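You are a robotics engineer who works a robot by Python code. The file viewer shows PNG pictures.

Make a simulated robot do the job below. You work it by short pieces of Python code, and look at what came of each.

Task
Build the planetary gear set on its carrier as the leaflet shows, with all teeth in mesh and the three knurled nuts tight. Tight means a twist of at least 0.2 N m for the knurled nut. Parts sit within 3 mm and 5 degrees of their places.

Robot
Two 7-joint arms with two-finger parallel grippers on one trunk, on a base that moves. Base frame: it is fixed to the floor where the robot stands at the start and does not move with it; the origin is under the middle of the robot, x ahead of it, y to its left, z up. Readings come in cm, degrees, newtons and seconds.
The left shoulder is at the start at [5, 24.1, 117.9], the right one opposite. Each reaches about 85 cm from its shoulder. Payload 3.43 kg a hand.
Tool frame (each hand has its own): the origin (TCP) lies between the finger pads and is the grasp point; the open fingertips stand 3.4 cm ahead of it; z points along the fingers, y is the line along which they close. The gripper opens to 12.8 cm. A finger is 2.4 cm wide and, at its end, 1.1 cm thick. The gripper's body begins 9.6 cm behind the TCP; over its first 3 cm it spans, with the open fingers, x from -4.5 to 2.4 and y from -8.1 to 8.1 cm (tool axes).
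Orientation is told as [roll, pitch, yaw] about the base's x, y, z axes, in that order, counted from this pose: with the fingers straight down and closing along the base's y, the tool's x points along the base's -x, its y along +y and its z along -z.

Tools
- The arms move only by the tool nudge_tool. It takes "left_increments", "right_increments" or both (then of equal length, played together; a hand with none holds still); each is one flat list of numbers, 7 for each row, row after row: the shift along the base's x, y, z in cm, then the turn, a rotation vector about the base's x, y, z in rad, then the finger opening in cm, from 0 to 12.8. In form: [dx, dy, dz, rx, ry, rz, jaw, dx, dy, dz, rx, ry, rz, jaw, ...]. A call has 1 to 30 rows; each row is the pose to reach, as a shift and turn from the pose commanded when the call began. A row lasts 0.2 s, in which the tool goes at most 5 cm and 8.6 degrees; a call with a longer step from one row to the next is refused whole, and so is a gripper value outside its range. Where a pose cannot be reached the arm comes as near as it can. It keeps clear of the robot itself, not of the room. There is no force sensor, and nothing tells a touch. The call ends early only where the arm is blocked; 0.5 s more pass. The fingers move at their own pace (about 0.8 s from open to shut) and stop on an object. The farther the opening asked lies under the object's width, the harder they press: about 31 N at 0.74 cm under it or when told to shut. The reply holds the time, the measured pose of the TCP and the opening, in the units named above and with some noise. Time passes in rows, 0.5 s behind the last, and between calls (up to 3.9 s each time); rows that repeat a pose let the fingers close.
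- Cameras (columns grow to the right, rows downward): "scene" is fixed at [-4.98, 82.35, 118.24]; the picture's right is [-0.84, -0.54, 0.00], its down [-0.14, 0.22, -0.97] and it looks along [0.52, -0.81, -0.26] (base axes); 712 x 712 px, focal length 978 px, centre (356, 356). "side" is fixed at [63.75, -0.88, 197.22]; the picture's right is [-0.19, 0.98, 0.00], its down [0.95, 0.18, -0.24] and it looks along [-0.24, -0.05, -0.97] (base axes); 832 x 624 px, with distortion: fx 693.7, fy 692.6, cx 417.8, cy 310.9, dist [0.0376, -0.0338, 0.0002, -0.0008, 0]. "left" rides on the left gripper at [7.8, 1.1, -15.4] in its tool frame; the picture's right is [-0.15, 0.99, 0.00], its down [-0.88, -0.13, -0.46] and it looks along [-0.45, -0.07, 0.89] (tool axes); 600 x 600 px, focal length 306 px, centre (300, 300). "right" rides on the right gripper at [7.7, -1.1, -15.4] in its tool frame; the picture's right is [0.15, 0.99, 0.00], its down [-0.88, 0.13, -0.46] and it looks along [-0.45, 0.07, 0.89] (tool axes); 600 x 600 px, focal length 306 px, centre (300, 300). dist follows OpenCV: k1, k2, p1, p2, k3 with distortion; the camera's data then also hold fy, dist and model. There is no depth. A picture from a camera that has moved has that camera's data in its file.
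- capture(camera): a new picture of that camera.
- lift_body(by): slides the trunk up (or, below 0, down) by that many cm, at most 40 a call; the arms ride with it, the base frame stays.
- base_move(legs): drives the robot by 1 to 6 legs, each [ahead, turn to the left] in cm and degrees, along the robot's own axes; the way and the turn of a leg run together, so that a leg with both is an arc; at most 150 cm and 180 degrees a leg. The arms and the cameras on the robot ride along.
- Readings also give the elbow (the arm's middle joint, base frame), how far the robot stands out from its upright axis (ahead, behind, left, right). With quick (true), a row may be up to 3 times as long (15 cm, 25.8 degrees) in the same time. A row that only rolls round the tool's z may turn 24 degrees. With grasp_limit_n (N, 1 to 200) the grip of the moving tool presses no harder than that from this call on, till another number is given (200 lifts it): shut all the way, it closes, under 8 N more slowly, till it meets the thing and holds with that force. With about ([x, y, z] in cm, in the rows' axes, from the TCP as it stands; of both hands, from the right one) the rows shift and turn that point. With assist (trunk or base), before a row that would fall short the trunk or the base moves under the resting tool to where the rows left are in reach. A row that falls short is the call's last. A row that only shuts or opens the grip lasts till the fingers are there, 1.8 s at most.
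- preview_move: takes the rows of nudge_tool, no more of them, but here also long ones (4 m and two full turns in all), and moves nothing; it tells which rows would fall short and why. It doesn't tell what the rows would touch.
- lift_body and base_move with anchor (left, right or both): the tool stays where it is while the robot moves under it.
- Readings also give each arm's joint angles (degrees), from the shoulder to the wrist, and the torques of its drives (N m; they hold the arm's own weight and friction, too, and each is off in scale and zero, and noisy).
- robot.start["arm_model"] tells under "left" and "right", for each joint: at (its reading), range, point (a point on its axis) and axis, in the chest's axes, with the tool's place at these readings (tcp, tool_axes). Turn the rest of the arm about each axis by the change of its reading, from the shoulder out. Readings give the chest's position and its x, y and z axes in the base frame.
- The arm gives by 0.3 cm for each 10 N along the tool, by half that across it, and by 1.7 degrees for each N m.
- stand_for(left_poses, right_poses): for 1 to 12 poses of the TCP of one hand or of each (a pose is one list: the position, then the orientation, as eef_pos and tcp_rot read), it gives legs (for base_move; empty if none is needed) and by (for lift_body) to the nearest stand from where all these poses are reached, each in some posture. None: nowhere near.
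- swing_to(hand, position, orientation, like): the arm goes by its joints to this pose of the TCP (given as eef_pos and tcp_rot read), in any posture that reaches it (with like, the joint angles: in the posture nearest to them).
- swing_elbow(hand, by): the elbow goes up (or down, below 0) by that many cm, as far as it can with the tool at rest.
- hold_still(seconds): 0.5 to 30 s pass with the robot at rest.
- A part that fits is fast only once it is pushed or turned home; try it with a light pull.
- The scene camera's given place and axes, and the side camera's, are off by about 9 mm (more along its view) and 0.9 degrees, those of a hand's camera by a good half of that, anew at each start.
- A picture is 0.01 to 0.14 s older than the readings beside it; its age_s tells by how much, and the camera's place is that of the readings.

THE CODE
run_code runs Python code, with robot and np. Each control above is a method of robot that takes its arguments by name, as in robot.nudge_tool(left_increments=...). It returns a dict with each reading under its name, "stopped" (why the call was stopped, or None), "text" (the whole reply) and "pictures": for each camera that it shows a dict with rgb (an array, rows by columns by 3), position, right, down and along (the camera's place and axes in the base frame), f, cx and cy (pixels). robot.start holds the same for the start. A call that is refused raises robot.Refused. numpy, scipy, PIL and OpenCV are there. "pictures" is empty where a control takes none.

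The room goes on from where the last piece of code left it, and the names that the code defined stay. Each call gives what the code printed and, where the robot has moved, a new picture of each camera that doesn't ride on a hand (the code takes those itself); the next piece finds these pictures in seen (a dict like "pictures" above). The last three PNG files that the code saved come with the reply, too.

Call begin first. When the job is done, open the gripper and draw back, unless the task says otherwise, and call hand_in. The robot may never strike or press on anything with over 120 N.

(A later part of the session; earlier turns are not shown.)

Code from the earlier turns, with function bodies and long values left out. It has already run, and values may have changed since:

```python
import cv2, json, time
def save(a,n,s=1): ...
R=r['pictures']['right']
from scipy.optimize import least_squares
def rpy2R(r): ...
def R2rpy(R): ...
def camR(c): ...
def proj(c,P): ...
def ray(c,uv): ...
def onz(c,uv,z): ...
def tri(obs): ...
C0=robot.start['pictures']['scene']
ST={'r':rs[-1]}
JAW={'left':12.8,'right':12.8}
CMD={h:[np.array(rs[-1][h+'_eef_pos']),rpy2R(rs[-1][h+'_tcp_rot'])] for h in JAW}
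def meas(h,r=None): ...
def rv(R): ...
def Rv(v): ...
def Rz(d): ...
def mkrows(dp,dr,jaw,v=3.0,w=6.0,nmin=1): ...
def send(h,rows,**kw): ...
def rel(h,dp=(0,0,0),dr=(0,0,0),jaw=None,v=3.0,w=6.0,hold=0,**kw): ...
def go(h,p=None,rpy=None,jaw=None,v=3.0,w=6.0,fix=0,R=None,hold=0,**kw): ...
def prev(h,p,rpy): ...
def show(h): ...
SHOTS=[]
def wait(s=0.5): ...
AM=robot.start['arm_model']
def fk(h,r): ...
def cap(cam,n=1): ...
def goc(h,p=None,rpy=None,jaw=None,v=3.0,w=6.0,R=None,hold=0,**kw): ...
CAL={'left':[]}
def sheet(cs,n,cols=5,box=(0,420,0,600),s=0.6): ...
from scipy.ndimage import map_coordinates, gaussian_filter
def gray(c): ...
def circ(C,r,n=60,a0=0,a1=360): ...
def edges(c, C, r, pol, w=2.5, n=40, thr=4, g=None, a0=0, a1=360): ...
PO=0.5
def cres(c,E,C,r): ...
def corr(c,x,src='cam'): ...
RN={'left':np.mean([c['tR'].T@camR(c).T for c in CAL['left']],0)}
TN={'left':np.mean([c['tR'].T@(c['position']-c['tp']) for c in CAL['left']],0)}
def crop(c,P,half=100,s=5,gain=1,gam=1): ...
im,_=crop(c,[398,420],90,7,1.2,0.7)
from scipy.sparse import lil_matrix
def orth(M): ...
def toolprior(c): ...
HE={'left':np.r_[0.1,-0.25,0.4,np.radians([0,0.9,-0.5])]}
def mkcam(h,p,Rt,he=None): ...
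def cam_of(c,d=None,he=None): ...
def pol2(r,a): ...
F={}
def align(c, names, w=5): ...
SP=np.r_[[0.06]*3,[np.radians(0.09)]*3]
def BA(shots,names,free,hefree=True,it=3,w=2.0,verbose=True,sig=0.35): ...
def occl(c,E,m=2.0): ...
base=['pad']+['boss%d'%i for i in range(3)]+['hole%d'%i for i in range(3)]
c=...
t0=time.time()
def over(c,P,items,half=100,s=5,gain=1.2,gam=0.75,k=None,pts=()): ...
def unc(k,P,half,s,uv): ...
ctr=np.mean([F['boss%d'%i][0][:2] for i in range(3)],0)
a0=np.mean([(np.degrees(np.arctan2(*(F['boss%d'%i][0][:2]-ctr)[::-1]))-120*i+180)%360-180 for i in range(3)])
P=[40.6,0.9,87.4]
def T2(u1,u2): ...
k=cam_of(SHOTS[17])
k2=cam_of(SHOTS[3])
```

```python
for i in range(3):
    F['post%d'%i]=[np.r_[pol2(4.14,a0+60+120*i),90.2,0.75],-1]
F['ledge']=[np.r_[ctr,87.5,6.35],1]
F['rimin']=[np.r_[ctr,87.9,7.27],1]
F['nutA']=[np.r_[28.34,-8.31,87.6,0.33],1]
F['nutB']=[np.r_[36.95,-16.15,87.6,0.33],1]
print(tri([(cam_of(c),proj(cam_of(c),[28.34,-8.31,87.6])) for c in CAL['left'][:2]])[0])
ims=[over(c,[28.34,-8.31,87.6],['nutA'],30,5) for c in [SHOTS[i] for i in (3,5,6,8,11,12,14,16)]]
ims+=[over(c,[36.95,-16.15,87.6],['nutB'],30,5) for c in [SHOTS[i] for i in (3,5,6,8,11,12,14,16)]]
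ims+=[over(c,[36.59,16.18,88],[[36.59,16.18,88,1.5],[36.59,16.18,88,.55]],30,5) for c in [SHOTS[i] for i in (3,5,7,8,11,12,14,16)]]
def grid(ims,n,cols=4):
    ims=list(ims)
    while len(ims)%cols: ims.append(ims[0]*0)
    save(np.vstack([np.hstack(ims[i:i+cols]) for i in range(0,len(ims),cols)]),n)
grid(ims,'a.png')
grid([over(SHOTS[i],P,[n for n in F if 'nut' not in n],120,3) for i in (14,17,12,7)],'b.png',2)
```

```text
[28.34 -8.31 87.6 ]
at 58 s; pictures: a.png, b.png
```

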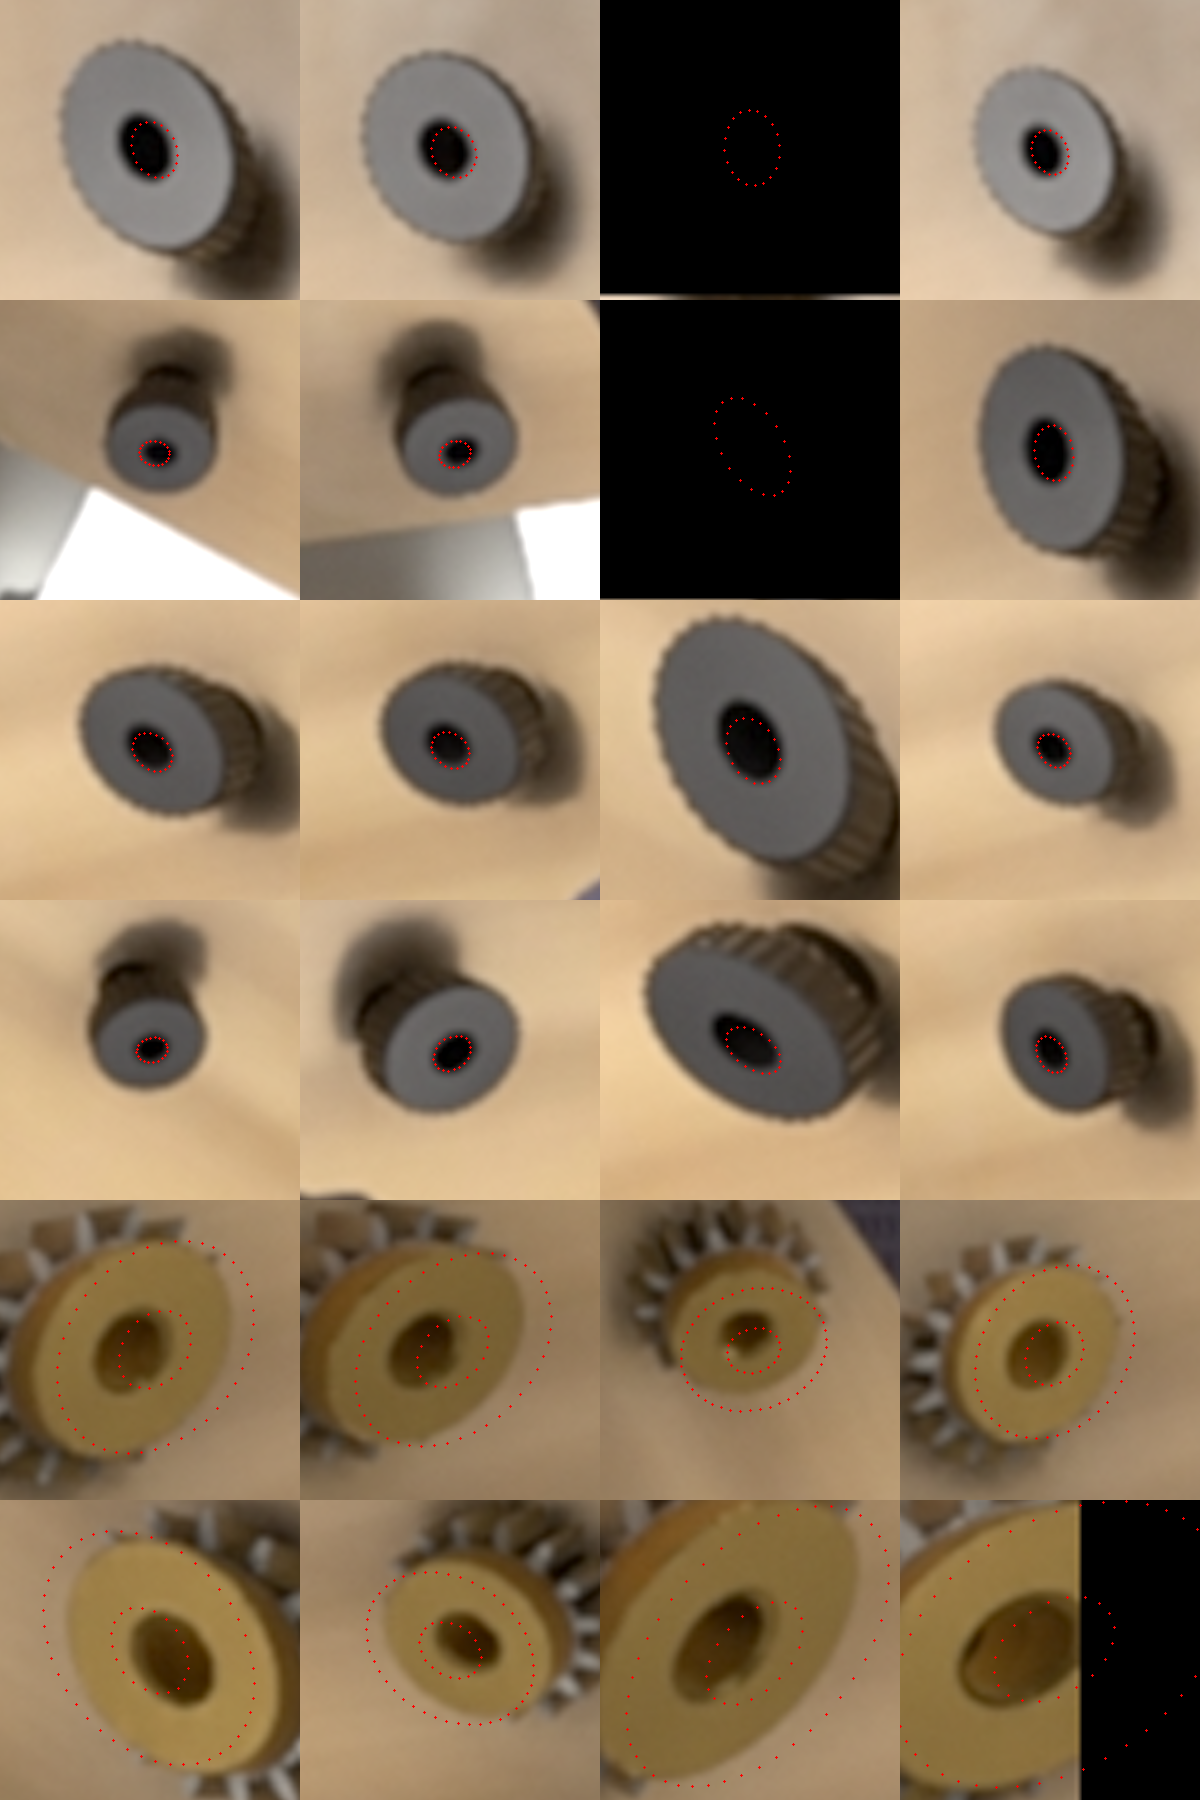

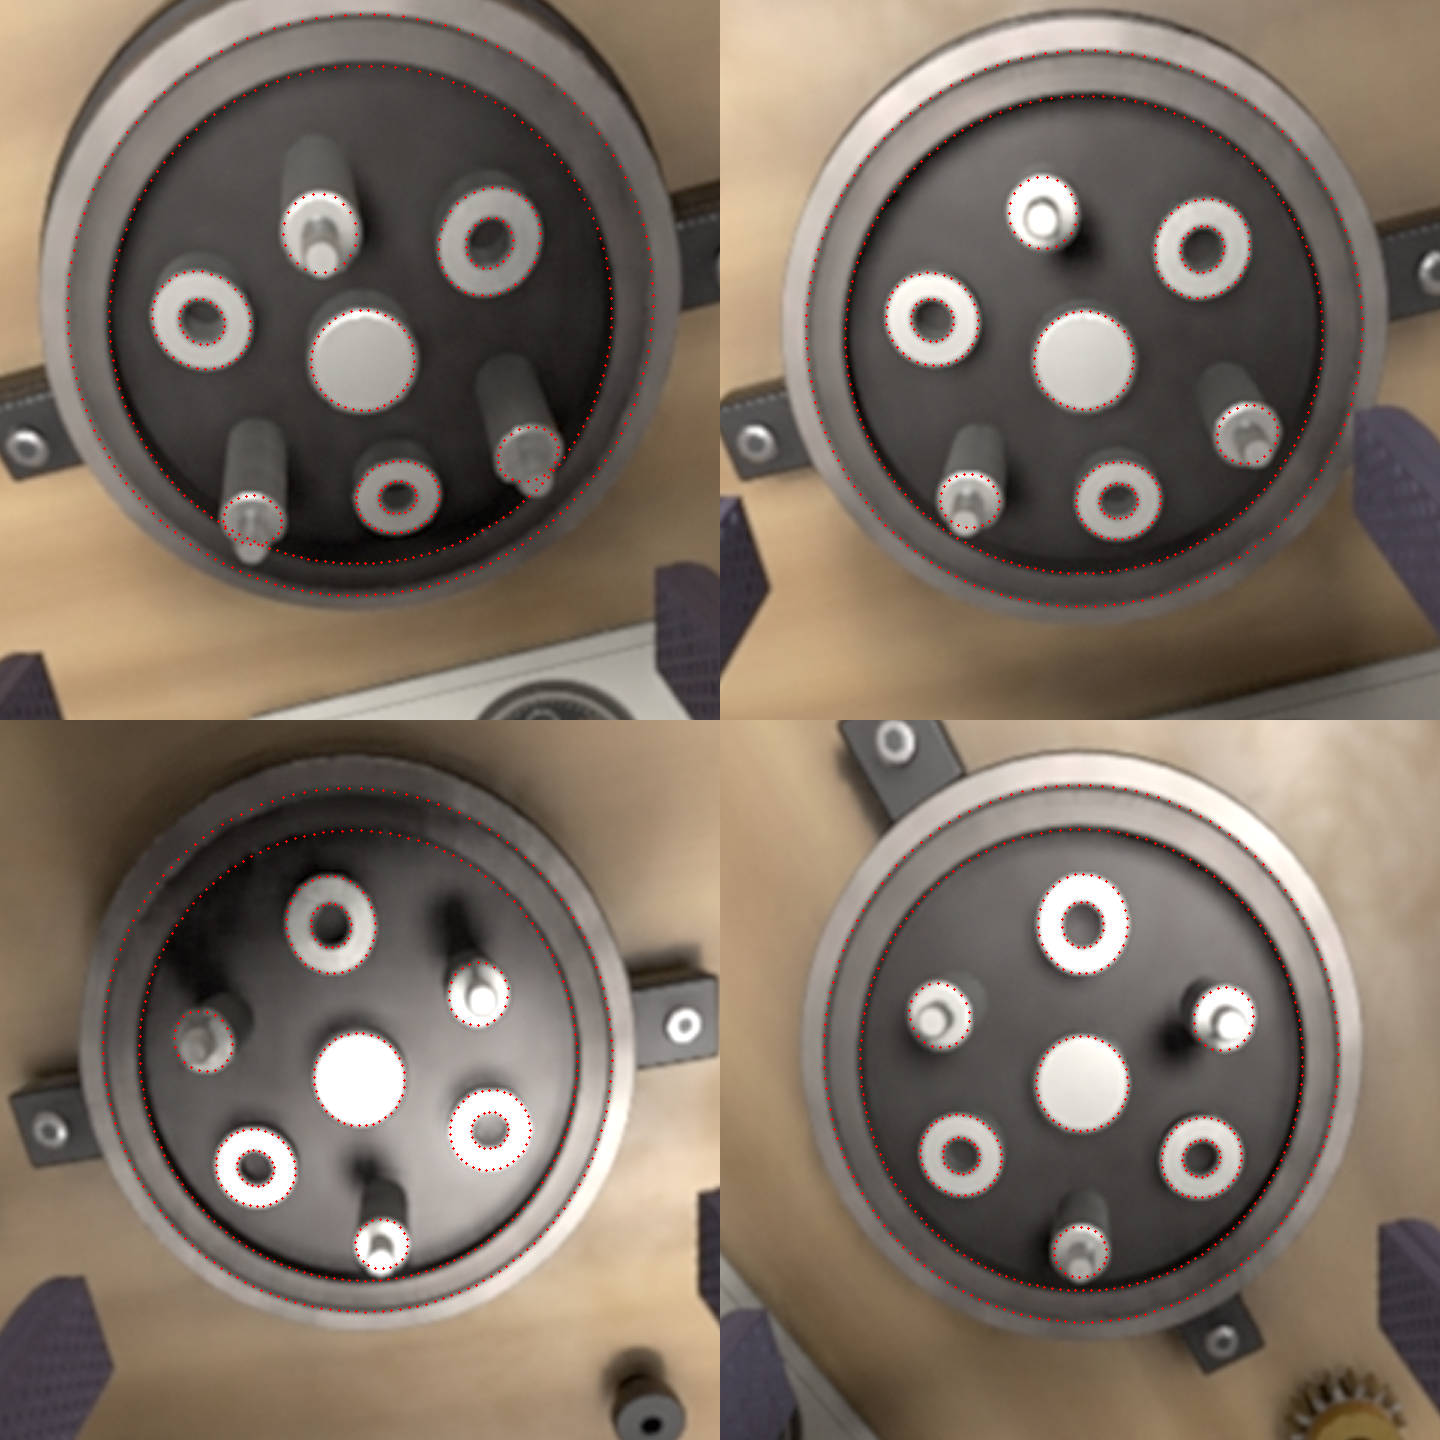

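```python
LV=[]
for p,o in [([40,15,98],[0,0,0]),([38,20,97],[0,0,-60]),([36,29,97],[0,0,-60]),([38,31,97],[0,0,0]),([34,30,98],[0,0,50])]:
    goc('left',p,o); wait(0.7); LV.append(cap('left',2))
goc('left',[32,36,108],[0,0,0]); show('left')
for p,o in [([42,0,100],[0,0,0]),([42,0,100],[0,0,45]),([42,0,100],[0,0,90]),([42,0,100],[0,0,-90])]: print(prev('right',p,o))
sheet(LV,'l.png',3,s=0.9)
```

```text
left [32.0, 35.9, 107.97] [-0.3, 0.2, -0.2] w 12.8 q [105.7, 81.8, -78.9, 123.6, 107.7, -110.5, 45.2] elb [11.1, 54.56, 120.67] chest [0.02, 0.03, 118.46]
right hand would fall short: row 7, 8, 9 (row 7: joint 1, 2 at its end (1 is at the shoulder); short by 2.6 cm and 0.0 degrees; another posture of the arm reaches the last pose; with assist the robot looks for a place from which the rows are in reach)
right hand would fall short: row 7, 8, 9 (row 7: joint 1, 2 at its end (1 is at the shoulder); short by 2.6 cm and 3.0 degrees; another posture of the arm reaches the last pose; with assist the robot looks for a place from which the rows are in reach)
right hand would fall short: row 9, 10, 11, 12 (row 9: joint 1, 2, 7 at its end (1 is at the shoulder); short by 1.8 cm and 3.0 degrees; another posture of the arm reaches the last pose; with assist the robot looks for a place from which the rows are in reach)
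right hand would fall short: row 9, 10, 11, 12 (row 9: joint 1, 2 at its end (1 is at the shoulder); short by 1.8 cm and 3.0 degrees; another posture of the arm reaches the last pose; with assist the robot looks for a place from which the rows are in reach)
at 74 s; pictures: scene, side, l.png
```

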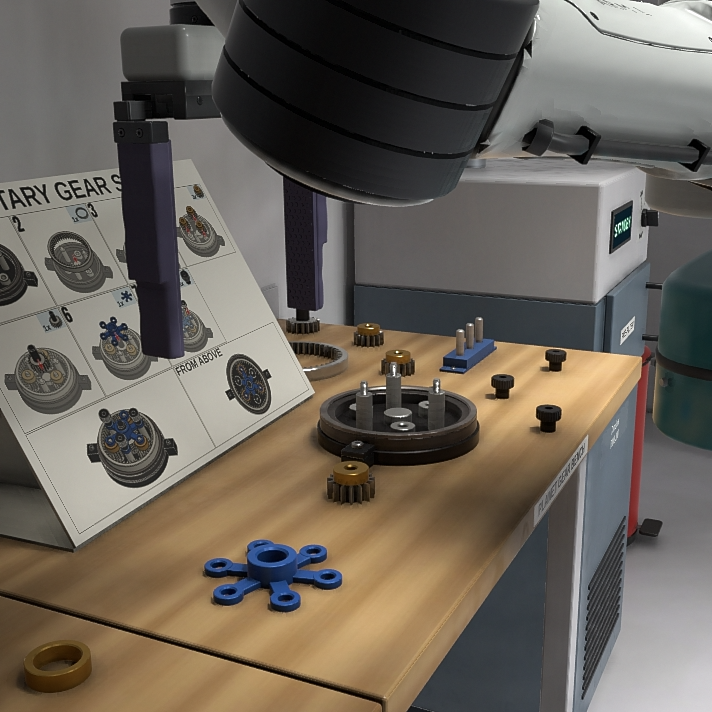

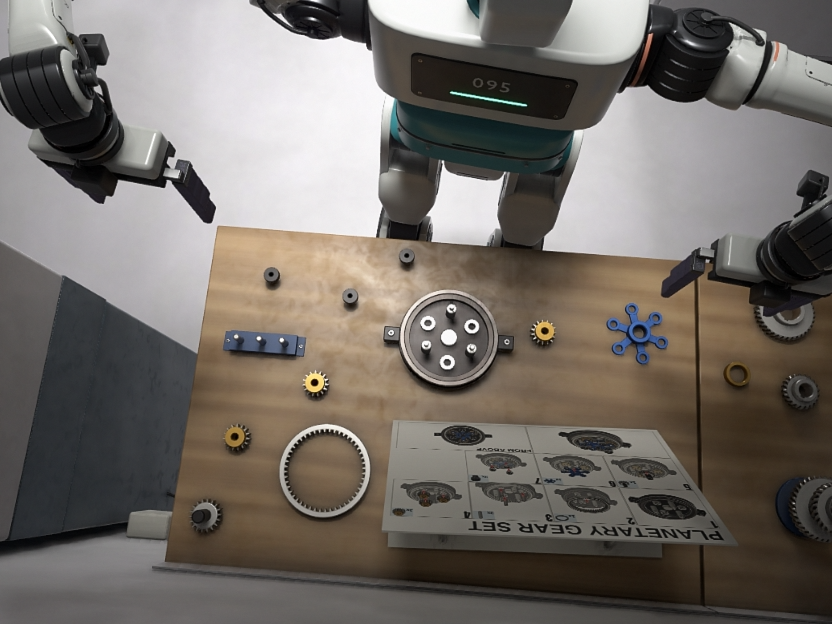

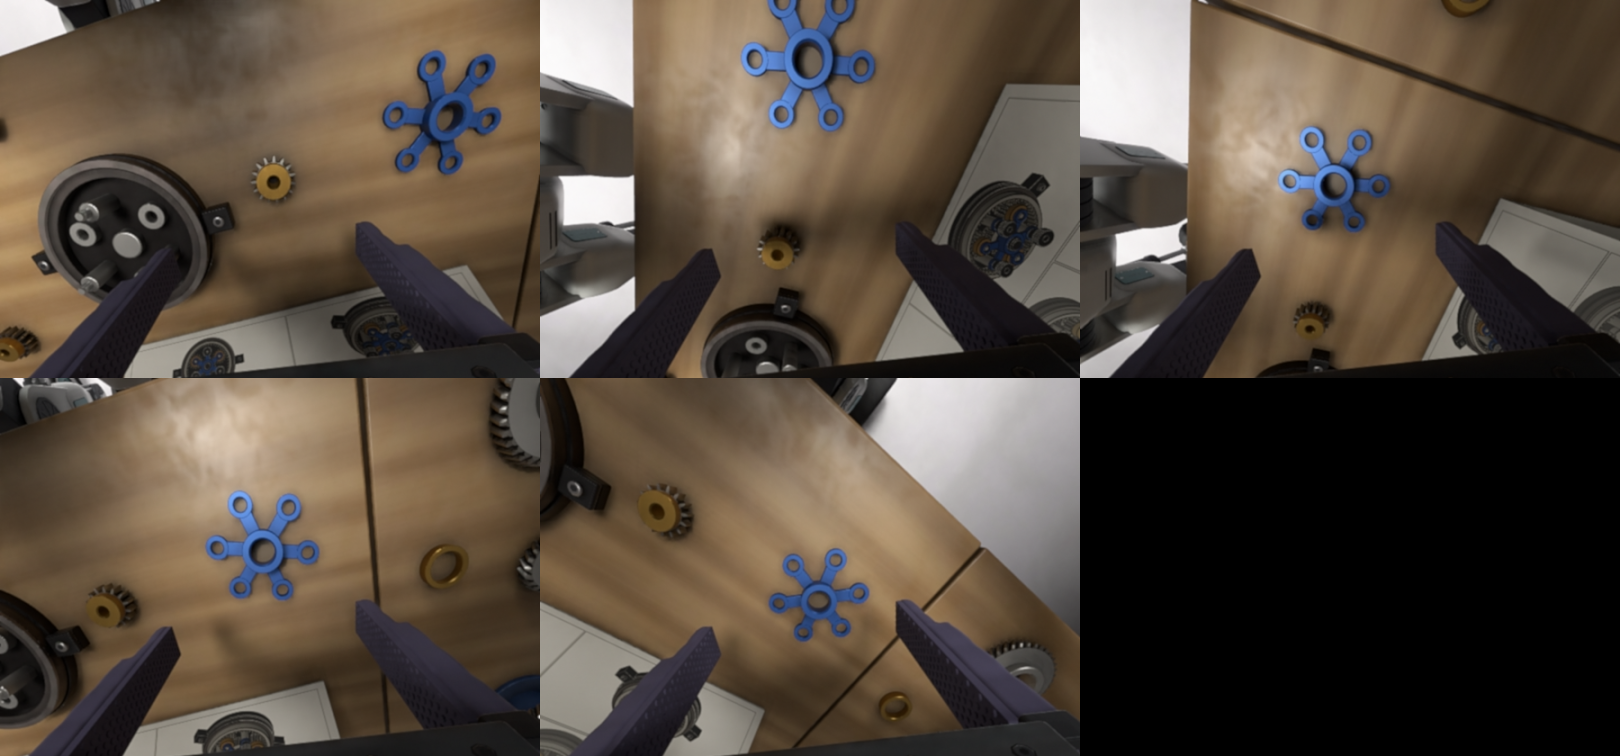

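```python
def fkq(h,q,chest=(0,0,117.95),allp=False):
    m=AM[h]; dq=np.array(q)-m['at']; Q=np.eye(3); t=np.zeros(3); pts=[]
    for i in range(7):
        a=np.array(m['axis'][i]);a=a/np.linalg.norm(a); o=np.array(m['point'][i]); pts.append(Q@o+t+chest); Qi=Rv(a*np.radians(dq[i]))
        t=t+Q@(o-Qi@o); Q=Q@Qi
    p=Q@np.array(m['tcp'])+t+chest; Rt=Q@np.array(m['tool_axes']).T
    return (p,Rt,pts) if allp else (p,Rt)
def ik(h,p,rpy,q0,chest=(0,0,117.95)):
    rg=np.array(AM[h]['range']); Rg=rpy2R(rpy)
    def f(q):
        a,b=fkq(h,q,chest); return np.r_[a-p,rv(orth(b)@Rg.T)*30,(q-q0)*0.002]
    s=least_squares(f,np.clip(q0,rg[:,0]+1,rg[:,1]-1),bounds=(rg[:,0],rg[:,1])); return s.x,np.linalg.norm(s.fun[:6]),fkq(h,s.x,chest,True)[2][3]
for q in [[110.8,11.7,104.3,94,-110.2,-79.1,-77.7],[110.8,11.7,104.3,94,69.8,79.1,102.3]]:
    p,Rt=fkq('right',q); print(p,R2rpy(orth(Rt)))
    for p in [[42,0,92],[38,-20,116],[47,-28,92],[64,-14,89],[62,-29,90],[74,-31,92],[28,-8,90]]:
        print(p,ik('right',p,[0,0,0],np.array(q)))
print(robot.stand_for(right_poses=[[74.5,-31,92,0,0,0],[40.6,1,92,0,0,0]]))
print(robot.stand_for(right_poses=[[74.5,-31,92,0,0,0],[74.5,-31,100,0,0,0]]))
```

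```text
[ 30.755 -57.554  95.687] [  7.818   1.747 -21.873]
[42, 0, 92] (array([  86.405,  -23.   ,  147.   ,    2.   , -140.998, -101.15 ,   22.393]), np.float64(15.264800300344504), array([ 33.807, -12.993, 114.46 ]))
[38, -20, 116] (array([ 160.556,  -23.   ,  147.   ,   97.404, -145.233,  -86.139,  -34.506]), np.float64(7.554554536045525), array([ 16.225, -12.993, 144.708]))
[47, -28, 92] (array([ 125.887,  -23.   ,  147.   ,   98.664, -124.936,  -51.936,  -45.812]), np.float64(0.8592488729842414), array([ 29.453, -12.993, 133.573]))
[64, -14, 89] (array([  89.67 ,  -23.   ,  109.987,   28.698, -107.662,  -80.227,   -4.222]), np.float64(0.004453894346374615), array([ 34.274, -13.722, 117.099]))
[62, -29, 90] (array([  94.083,  -17.125,  111.483,   47.922, -106.776,  -77.822,  -28.246]), np.float64(0.0017537903465140307), array([ 35.158, -16.755, 119.369]))
[74, -31, 92] (array([  89.144,    2.262,  111.492,    7.532, -110.696,  -78.821,   -9.337]), np.float64(6.497736559382202), array([ 35.898, -27.191, 116.756]))
[28, -8, 90] (array([ 131.479,  -23.   ,  147.   ,  144.   ,  -89.644,  -59.824, -100.745]), np.float64(18.865731634935024), array([ 27.814, -12.993, 135.881]))
[ 30.737 -57.541  95.682] [  7.832   1.749 -21.88 ]
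[42, 0, 92] (array([ 99.368, -23.   , 147.   ,  35.537,  50.152,  88.617, 172.   ]), np.float64(18.95142194567574), array([ 33.855, -12.993, 121.011]))
[38, -20, 116] (array([160.534, -23.   , 147.   ,  97.356,  34.78 ,  86.152, 145.509]), np.float64(7.559884525497048), array([ 16.235, -12.993, 144.704]))
[47, -28, 92] (array([125.878, -23.   , 147.   ,  98.617,  55.047,  51.943, 134.223]), np.float64(0.8605649661237132), array([ 29.455, -12.993, 133.569]))
[64, -14, 89] (array([ 92.762, -23.   , 119.305,  33.059,  65.782,  77.082, 172.   ]), np.float64(1.1363844871297166), array([ 34.238, -13.597, 118.381]))
[62, -29, 90] (array([ 94.076, -17.118, 111.472,  47.864,  73.222,  77.827, 151.793]), np.float64(0.0017567954864434732), array([ 35.159, -16.759, 119.366]))
[74, -31, 92] (array([ 89.269,   2.315, 113.61 ,   7.489,  67.162,  78.687, 170.749]), np.float64(6.5003095546190215), array([ 35.898, -27.191, 116.755]))
[28, -8, 90] (array([131.464, -23.   , 147.   , 144.   ,  90.407,  59.809,  79.212]), np.float64(18.858854898505104), array([ 27.819, -12.993, 135.875]))
{'stopped': None, 'text': 'legs: [[0.0, -45.0], [10.61, 0.0], [0.0, 60.0]]\nby: 0.0', 'legs': [[0.0, -45.0], [10.61, 0.0], [0.0, 60.0]], 'by': 0.0, 'pictures': {}}
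{'stopped': None, 'text': 'legs: [[0.0, -90.0], [22.5, 0.0], [0.0, 150.0]]\nby: 0.0', 'legs': [[0.0, -90.0], [22.5, 0.0], [0.0, 150.0]], 'by': 0.0, 'pictures': {}}
at 74 s; pictures: scene, side
```

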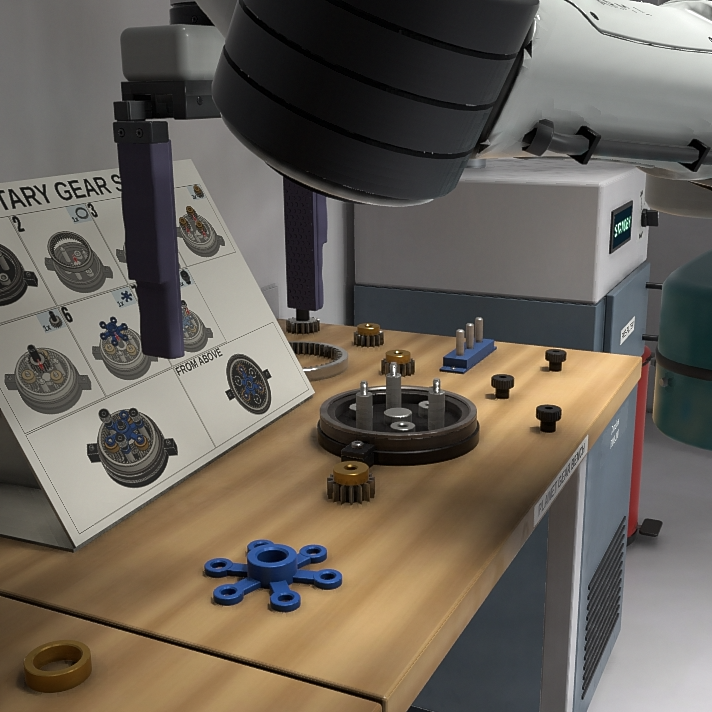

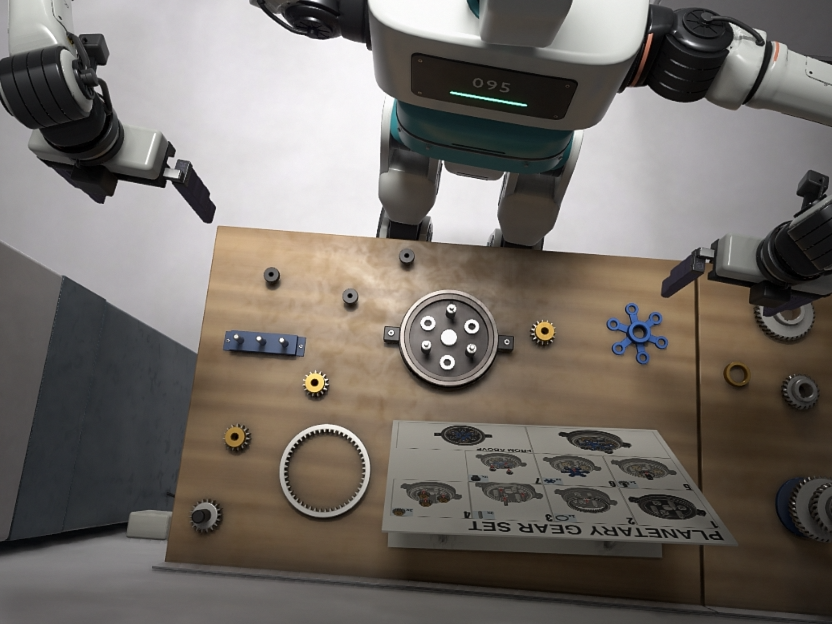

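```python
for q in [[110.8,11.7,-104.3,94,110.2,-79.1,77.7],[110.8,11.7,-104.3,94,-69.8,79.1,-102.3]]:
    p,Rt=fkq('right',q); print(p,R2rpy(orth(Rt)))
    for p in [[42,0,92],[38,-20,116],[47,-28,92],[64,-14,89],[62,-29,90],[74,-31,92],[28,-8,90],[36,16,90]]:
        print(p,*ik('right',p,[0,0,0],np.array(q)))
```

```text
[41.906  0.178 99.94 ] [0.285 0.162 0.117]
[42, 0, 92] [ 103.783   10.367 -110.278   94.815  102.705  -71.644   79.973] 0.00015761972545925006 [ 35.118 -27.839 124.628]
[38, -20, 116] [ 127.858   46.021  -95.824  106.547  121.611 -102.888   62.828] 0.00046098810169009245 [ 23.256 -45.039 131.889]
[47, -28, 92] [ 106.81    51.37  -116.867  100.059   98.185  -74.993   45.165] 0.0006018158163495011 [ 25.13  -47.217 123.091]
[64, -14, 89] [  89.387    3.679 -108.848   28.661  106.43   -80.528   23.728] 0.005163275139218836 [ 36.059 -24.205 116.975]
[62, -29, 90] [  93.73    27.145 -110.594   47.883  105.379  -78.415   18.581] 0.0020573936609443884 [ 33.436 -36.587 119.103]
[74, -31, 92] [  88.55     9.33  -102.205    7.497  101.662  -79.392   -1.928] 6.498693375859979 [ 35.896 -27.203 116.749]
[28, -8, 90] [ 105.005   24.867 -113.416  132.1     89.015  -68.404  104.628] 0.0009944399439372937 [ 33.128 -35.48  124.67 ]
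[36, 16, 90] [  99.948  -18.095 -108.494   74.828  105.463  -72.085   88.933] 0.0005072380880440468 [ 33.56  -12.67  122.319]
[41.923  0.165 99.934] [0.272 0.167 0.11 ]
[42, 0, 92] [ 103.791   10.362 -110.269   94.849  -77.298   71.632  -99.995] 0.00015828383964021817 [ 35.117 -27.837 124.633]
[38, -20, 116] [ 127.873   46.018  -95.814  106.573  -58.371  102.874 -117.147] 0.00046110538300653416 [ 23.253 -45.038 131.894]
[47, -28, 92] [ 106.821   51.366 -116.865  100.096  -81.817   74.982 -134.802] 0.0006017178560110267 [ 25.131 -47.215 123.095]
[64, -14, 89] [  89.392    3.674 -108.826   28.69   -73.594   80.52  -156.244] 0.005162858185445841 [ 36.059 -24.202 116.979]
[62, -29, 90] [  93.737   27.141 -110.583   47.915  -74.635   78.407 -161.389] 0.002056359456799881 [ 33.437 -36.584 119.106]
[74, -31, 92] [  88.225   14.804  -92.915   20.282  -89.993   79.545 -172.   ] 6.942797901672762 [ 35.474 -30.097 116.908]
[28, -8, 90] [ 105.006   24.866 -113.401  132.139  -90.991   68.4    -75.336] 0.0009955886421304442 [ 33.128 -35.479 124.671]
[36, 16, 90] [  99.956  -18.099 -108.48    74.861  -74.545   72.075  -91.035] 0.0005066179520179959 [ 33.558 -12.668 122.323]
at 74 s; pictures: none, as the robot has not moved
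```

```python
print(prev('right',[38,-24,120],[0,0,0]))
goc('right',[38,-24,120],[0,0,0]); show('right')
def swing(h,p,o,like=None):
    kw={} if like is None else dict(like=[float(x) for x in like])
    r=robot.swing_to(hand=h,position=[float(x) for x in p],orientation=[float(x) for x in o],**kw); ST['r']=r
    CMD[h]=[np.array(p,float),rpy2R(o)]
    if r['stopped']: print('STOPPED',r['stopped']); CMD[h]=list(meas(h))
    return r
try:
    r=swing('right',[42,-16,118],[0,0,0],[127.9,40,-95.8,100,121.6,-102.9,62.8]); print(r['text'])
except robot.Refused as e: print('refused',e)
```

```text
every row is in reach
right [37.9, -23.81, 119.68] [-0.1, 0.1, -0.1] w 12.82 q [-21.8, 138.9, 47.8, 102.6, -43.3, 92.7, -136.4] elb [15.39, -43.29, 140.5] chest [0.01, 0.03, 118.47]
refused it found no way there; nothing moved
at 76 s; pictures: scene, side
```

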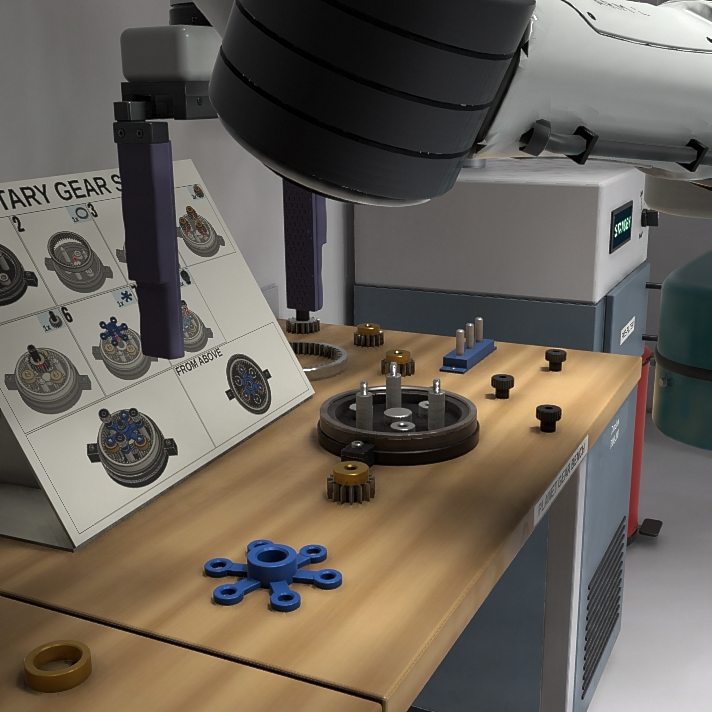

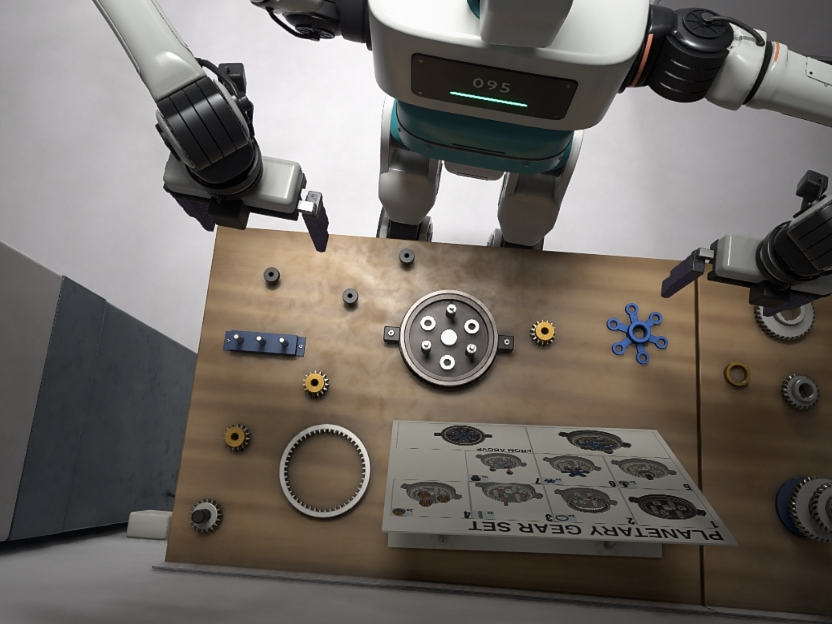

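```python
try:
    r=swing('right',[40,-20,116],[0,0,0],[127.9,46,-95.8,106,-58.4,102.9,-117]); print(r['text'])
except robot.Refused as e: print('refused',e)
for p,o in [([42,0,100],[0,0,0]),([42,0,100],[0,0,60]),([42,0,100],[0,0,-90]),([62,-29,92],[0,0,0])]: print(prev('right',p,o))
```

```text
refused it found no way there; nothing moved
right hand would fall short: row 4, 5, 6, 7 (row 4: joint 1, 2 at its end (1 is at the shoulder); short by 1.2 cm and 0.0 degrees; another posture of the arm reaches the last pose; with assist the robot looks for a place from which the rows are in reach)
right hand would fall short: row 5, 6, 7, 8 (row 5: joint 1, 2 at its end (1 is at the shoulder); short by 2.9 cm and 6.0 degrees; another posture of the arm reaches the last pose; with assist the robot looks for a place from which the rows are in reach)
right hand would fall short: row 7, 8, 9, 10, 11, 12 (row 7: joint 1, 2 at its end (1 is at the shoulder); short by 1.5 cm and 4.0 degrees; another posture of the arm reaches the last pose; with assist the robot looks for a place from which the rows are in reach)
right hand would fall short: row 7, 8 (row 7: joint 1, 2 at its end (1 is at the shoulder); short by 2.7 cm and 0.0 degrees; another posture of the arm reaches the last pose; with assist the robot looks for a place from which the rows are in reach)
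at 76 s; pictures: scene, side
```

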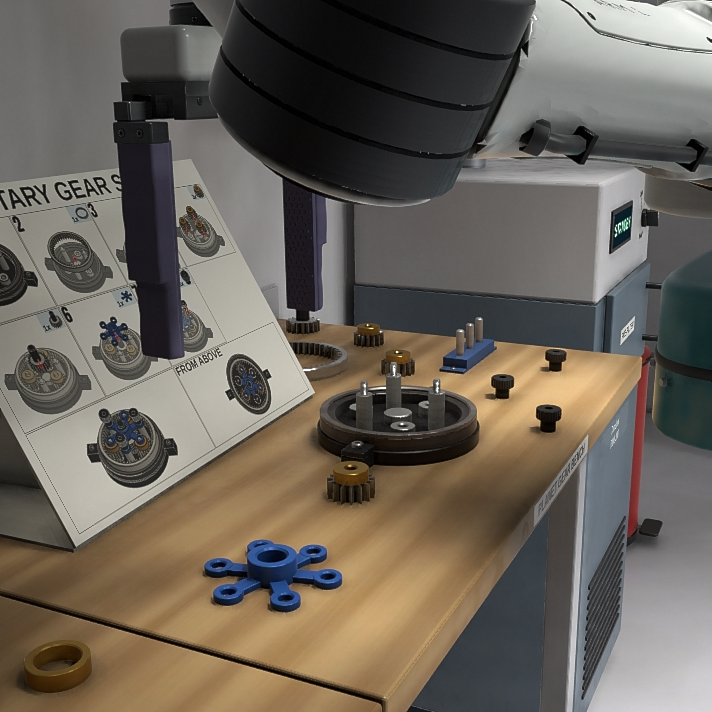

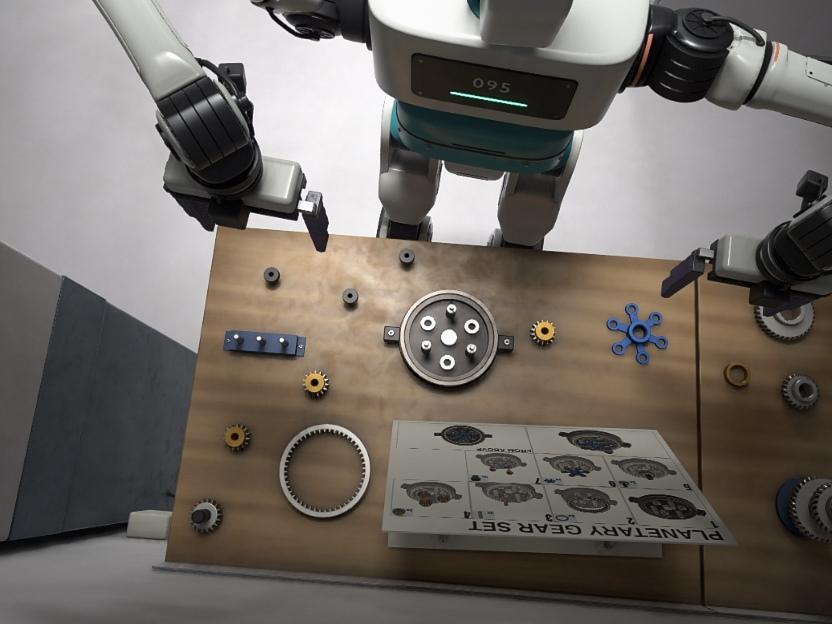

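```python
print('machine corner',tri([(R,(55/1.5,388/1.5)),(C0,(600+12,190-4))]))
print(tri([(R,(200/1.5,326/1.5)),(C0,(600+12,302-4))]))
ch=np.array(ST['r']['chest position']); qn=np.array(ST['r']['right_joint angles'])
def path(q0,q1):
    P=np.array([fkq('right',q0+(q1-q0)*t,ch)[0] for t in np.linspace(0,1,9)]); return P
for pa,oa in [([28,-44,114],[0,0,-30]),([36,-42,120],[0,-30,-30]),([40,-40,122],[0,-45,-30])]:
    qa,e,el=ik('right',pa,oa,np.array([0,100,15,105,-60,100,-130.]),ch)
    for pb,ob_ in [(pa,oa),([36,-30,116],[0,0,-30])]:
        qb,e2,el2=ik('right',pb,ob_,np.array([120,75,-95,110,-60,100,-130.]),ch)
        P=path(qa,qb); print(pa,oa,qa,e,el,'\n',pb,qb,e2,el2,'\n',P.min(0),P.max(0))
```

```text
machine corner (array([ 42.616, -64.214, 104.497]), [array([0.9, 2.3]), array([1.5, 0.4])])
(array([ 41.461, -62.839,  87.739]), [array([-0.5, -1.6]), array([-1.6, -0.2])])
[28, -44, 114] [0, 0, -30] [  32.87   110.953   -7.237  115.52   -61.458  105.5   -127.952] 0.0014926938737072027 [  0.79  -53.13  128.664] 
 [28, -44, 114] [ 170.      81.702 -139.14   113.182  -68.609  115.    -118.451] 3.8263282033952506 [  7.501 -54.575 123.896] 
 [ 27.294 -44.67  109.352] [ 31.508 -40.427 114.001]
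[28, -44, 114] [0, 0, -30] [  32.87   110.953   -7.237  115.52   -61.458  105.5   -127.952] 0.0014926938737072027 [  0.79  -53.13  128.664] 
 [36, -30, 116] [129.641  62.95  -96.538 110.725 -62.054 110.067 -98.231] 0.00040950772491287114 [ 17.379 -50.791 128.427] 
 [ 28.001 -44.    110.605] [ 36. -30. 116.]
[36, -42, 120] [0, -30, -30] [  15.293  107.784   23.611  123.222  -80.467   98.913 -115.71 ] 0.00047094736707872054 [  4.082 -53.363 128.825] 
 [36, -42, 120] [ 133.372   81.721  -86.544  123.223  -88.189  114.929 -114.052] 0.0003564256589608492 [  9.61  -54.478 122.987] 
 [ 33.935 -45.203 116.837] [ 36. -42. 120.]
[36, -42, 120] [0, -30, -30] [  15.293  107.784   23.611  123.222  -80.467   98.913 -115.71 ] 0.00047094736707872054 [  4.082 -53.363 128.825] 
 [36, -30, 116] [129.641  62.95  -96.538 110.725 -62.054 110.067 -98.231] 0.00040950772491287114 [ 17.379 -50.791 128.427] 
 [ 34.769 -42.898 112.96 ] [ 36.519 -30.    120.   ]
[40, -40, 122] [0, -45, -30] [   9.036  113.401   27.774  129.189  -91.542   88.916 -106.481] 0.0006932209066364914 [  4.692 -52.169 131.755] 
 [40, -40, 122] [ 132.868   77.57   -88.185  129.19  -100.676  108.662 -108.606] 0.000559907781568817 [ 11.291 -53.931 124.392] 
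 [ 37.012 -45.744 117.859] [ 40. -40. 122.]
[40, -40, 122] [0, -45, -30] [   9.036  113.401   27.774  129.189  -91.542   88.916 -106.481] 0.0006932209066364914 [  4.692 -52.169 131.755] 
 [36, -30, 116] [129.641  62.95  -96.538 110.725 -62.054 110.067 -98.231] 0.00040950772491287114 [ 17.379 -50.791 128.427] 
 [ 36.    -43.11  112.553] [ 40. -30. 122.]
at 76 s; pictures: none, as the robot has not moved
```

```python
goc('right',[33,-42,117],[0,-15,-30]); show('right')
try:
    r=swing('right',[37,-30,115],[0,0,-30],[129.6,62.95,-96.5,110.7,-62,110,-98]); show('right')
except robot.Refused as e: print('refused',e)
for p,o in [([42,0,100],[0,0,0]),([42,0,100],[0,0,60]),([42,0,100],[0,0,-90]),([62,-29,92],[0,0,0])]: print(prev('right',p,o))
```

```text
right [33.01, -41.94, 117.04] [0.2, -14.9, -30.1] w 12.82 q [11.3, 103.7, 25.0, 119.0, -72.5, 106.8, -117.3] elb [5.23, -54.25, 126.96] chest [-0.0, -0.05, 118.63]
right [36.95, -29.9, 115.04] [0.1, 0.0, -29.8] w 12.82 q [124.2, 62.7, -92.4, 110.2, -64.8, 110.2, -98.5] elb [18.33, -50.62, 127.71] chest [-0.07, 0.03, 118.51]
every row is in reach
every row is in reach
every row is in reach
every row is in reach
at 82 s; pictures: scene, side
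```

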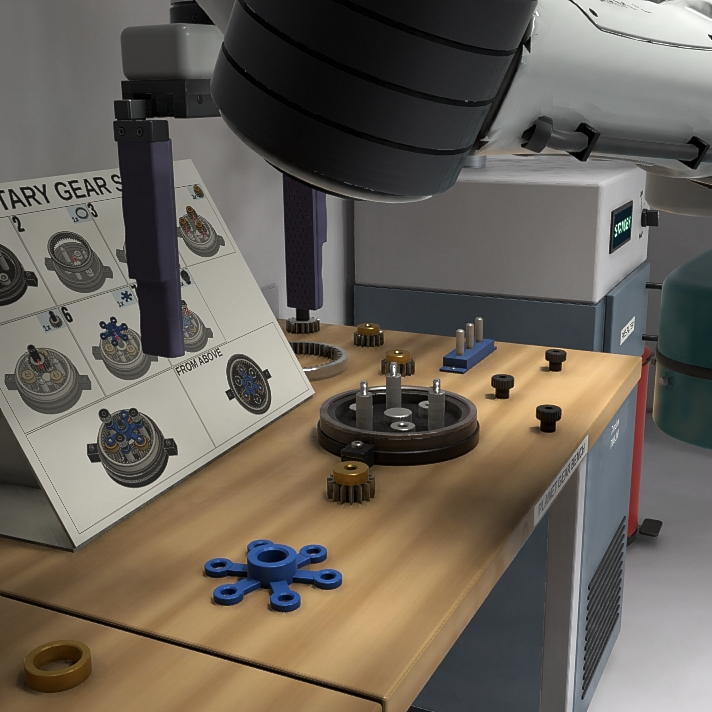

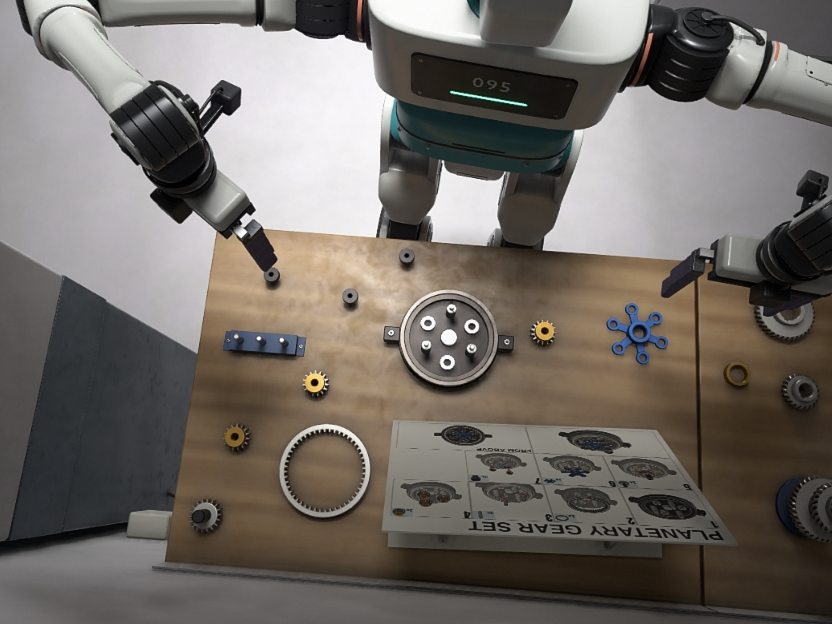

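```python
CAL['right']=[]
for p,o in [([42,0,100],[0,0,0]),([46,-2,98],[0,0,0]),([42,1,98],[0,0,35]),([41,3,100],[0,0,62]),([42,0,106],[0,0,0]),([42,-2,98],[0,0,-45]),([41,-2,98],[0,0,-90]),([40,-2,100],[0,0,-135]),([38,0,100],[0,0,-180]),([40,1,99],[0,0,-235]),([41,0,100],[15,0,-90]),([42,0,99],[0,-20,0]),([42,0,99],[0,15,0]),([42,0,99],[18,0,0]),([42,0,97],[0,0,0])]:
    goc('right',p,o); wait(0.7); c=cap('right',2); CAL['right'].append(c)
RV=[]
for p,o in [([44,-14,99],[0,0,0]),([42,-26,99],[0,0,0]),([50,-24,99],[0,0,0]),([48,-28,99],[0,0,-60]),([50,-24,99],[0,0,-110]),([57,-20,98],[0,0,0]),([63,-19,98],[0,0,0]),([63,-28,98],[0,0,0]),([63,-27,100],[0,0,-45]),([68,-27,100],[0,-15,0])]:
    t=prev('right',p,o)
    if 'every' not in t: print(p,t); continue
    goc('right',p,o); wait(0.7); RV.append(cap('right',2))
show('right')
sheet(CAL['right'],'a.png',4); sheet(RV,'b.png',3,s=0.9)
```

```text
right [67.95, -27.06, 99.98] [-0.1, -15.1, -0.1] w 12.82 q [102.4, 26.2, -109.4, 49.8, -78.3, 72.8, -157.7] elb [33.03, -36.09, 124.05] chest [0.06, 0.02, 118.3]
at 150 s; pictures: scene, side, a.png, b.png
```

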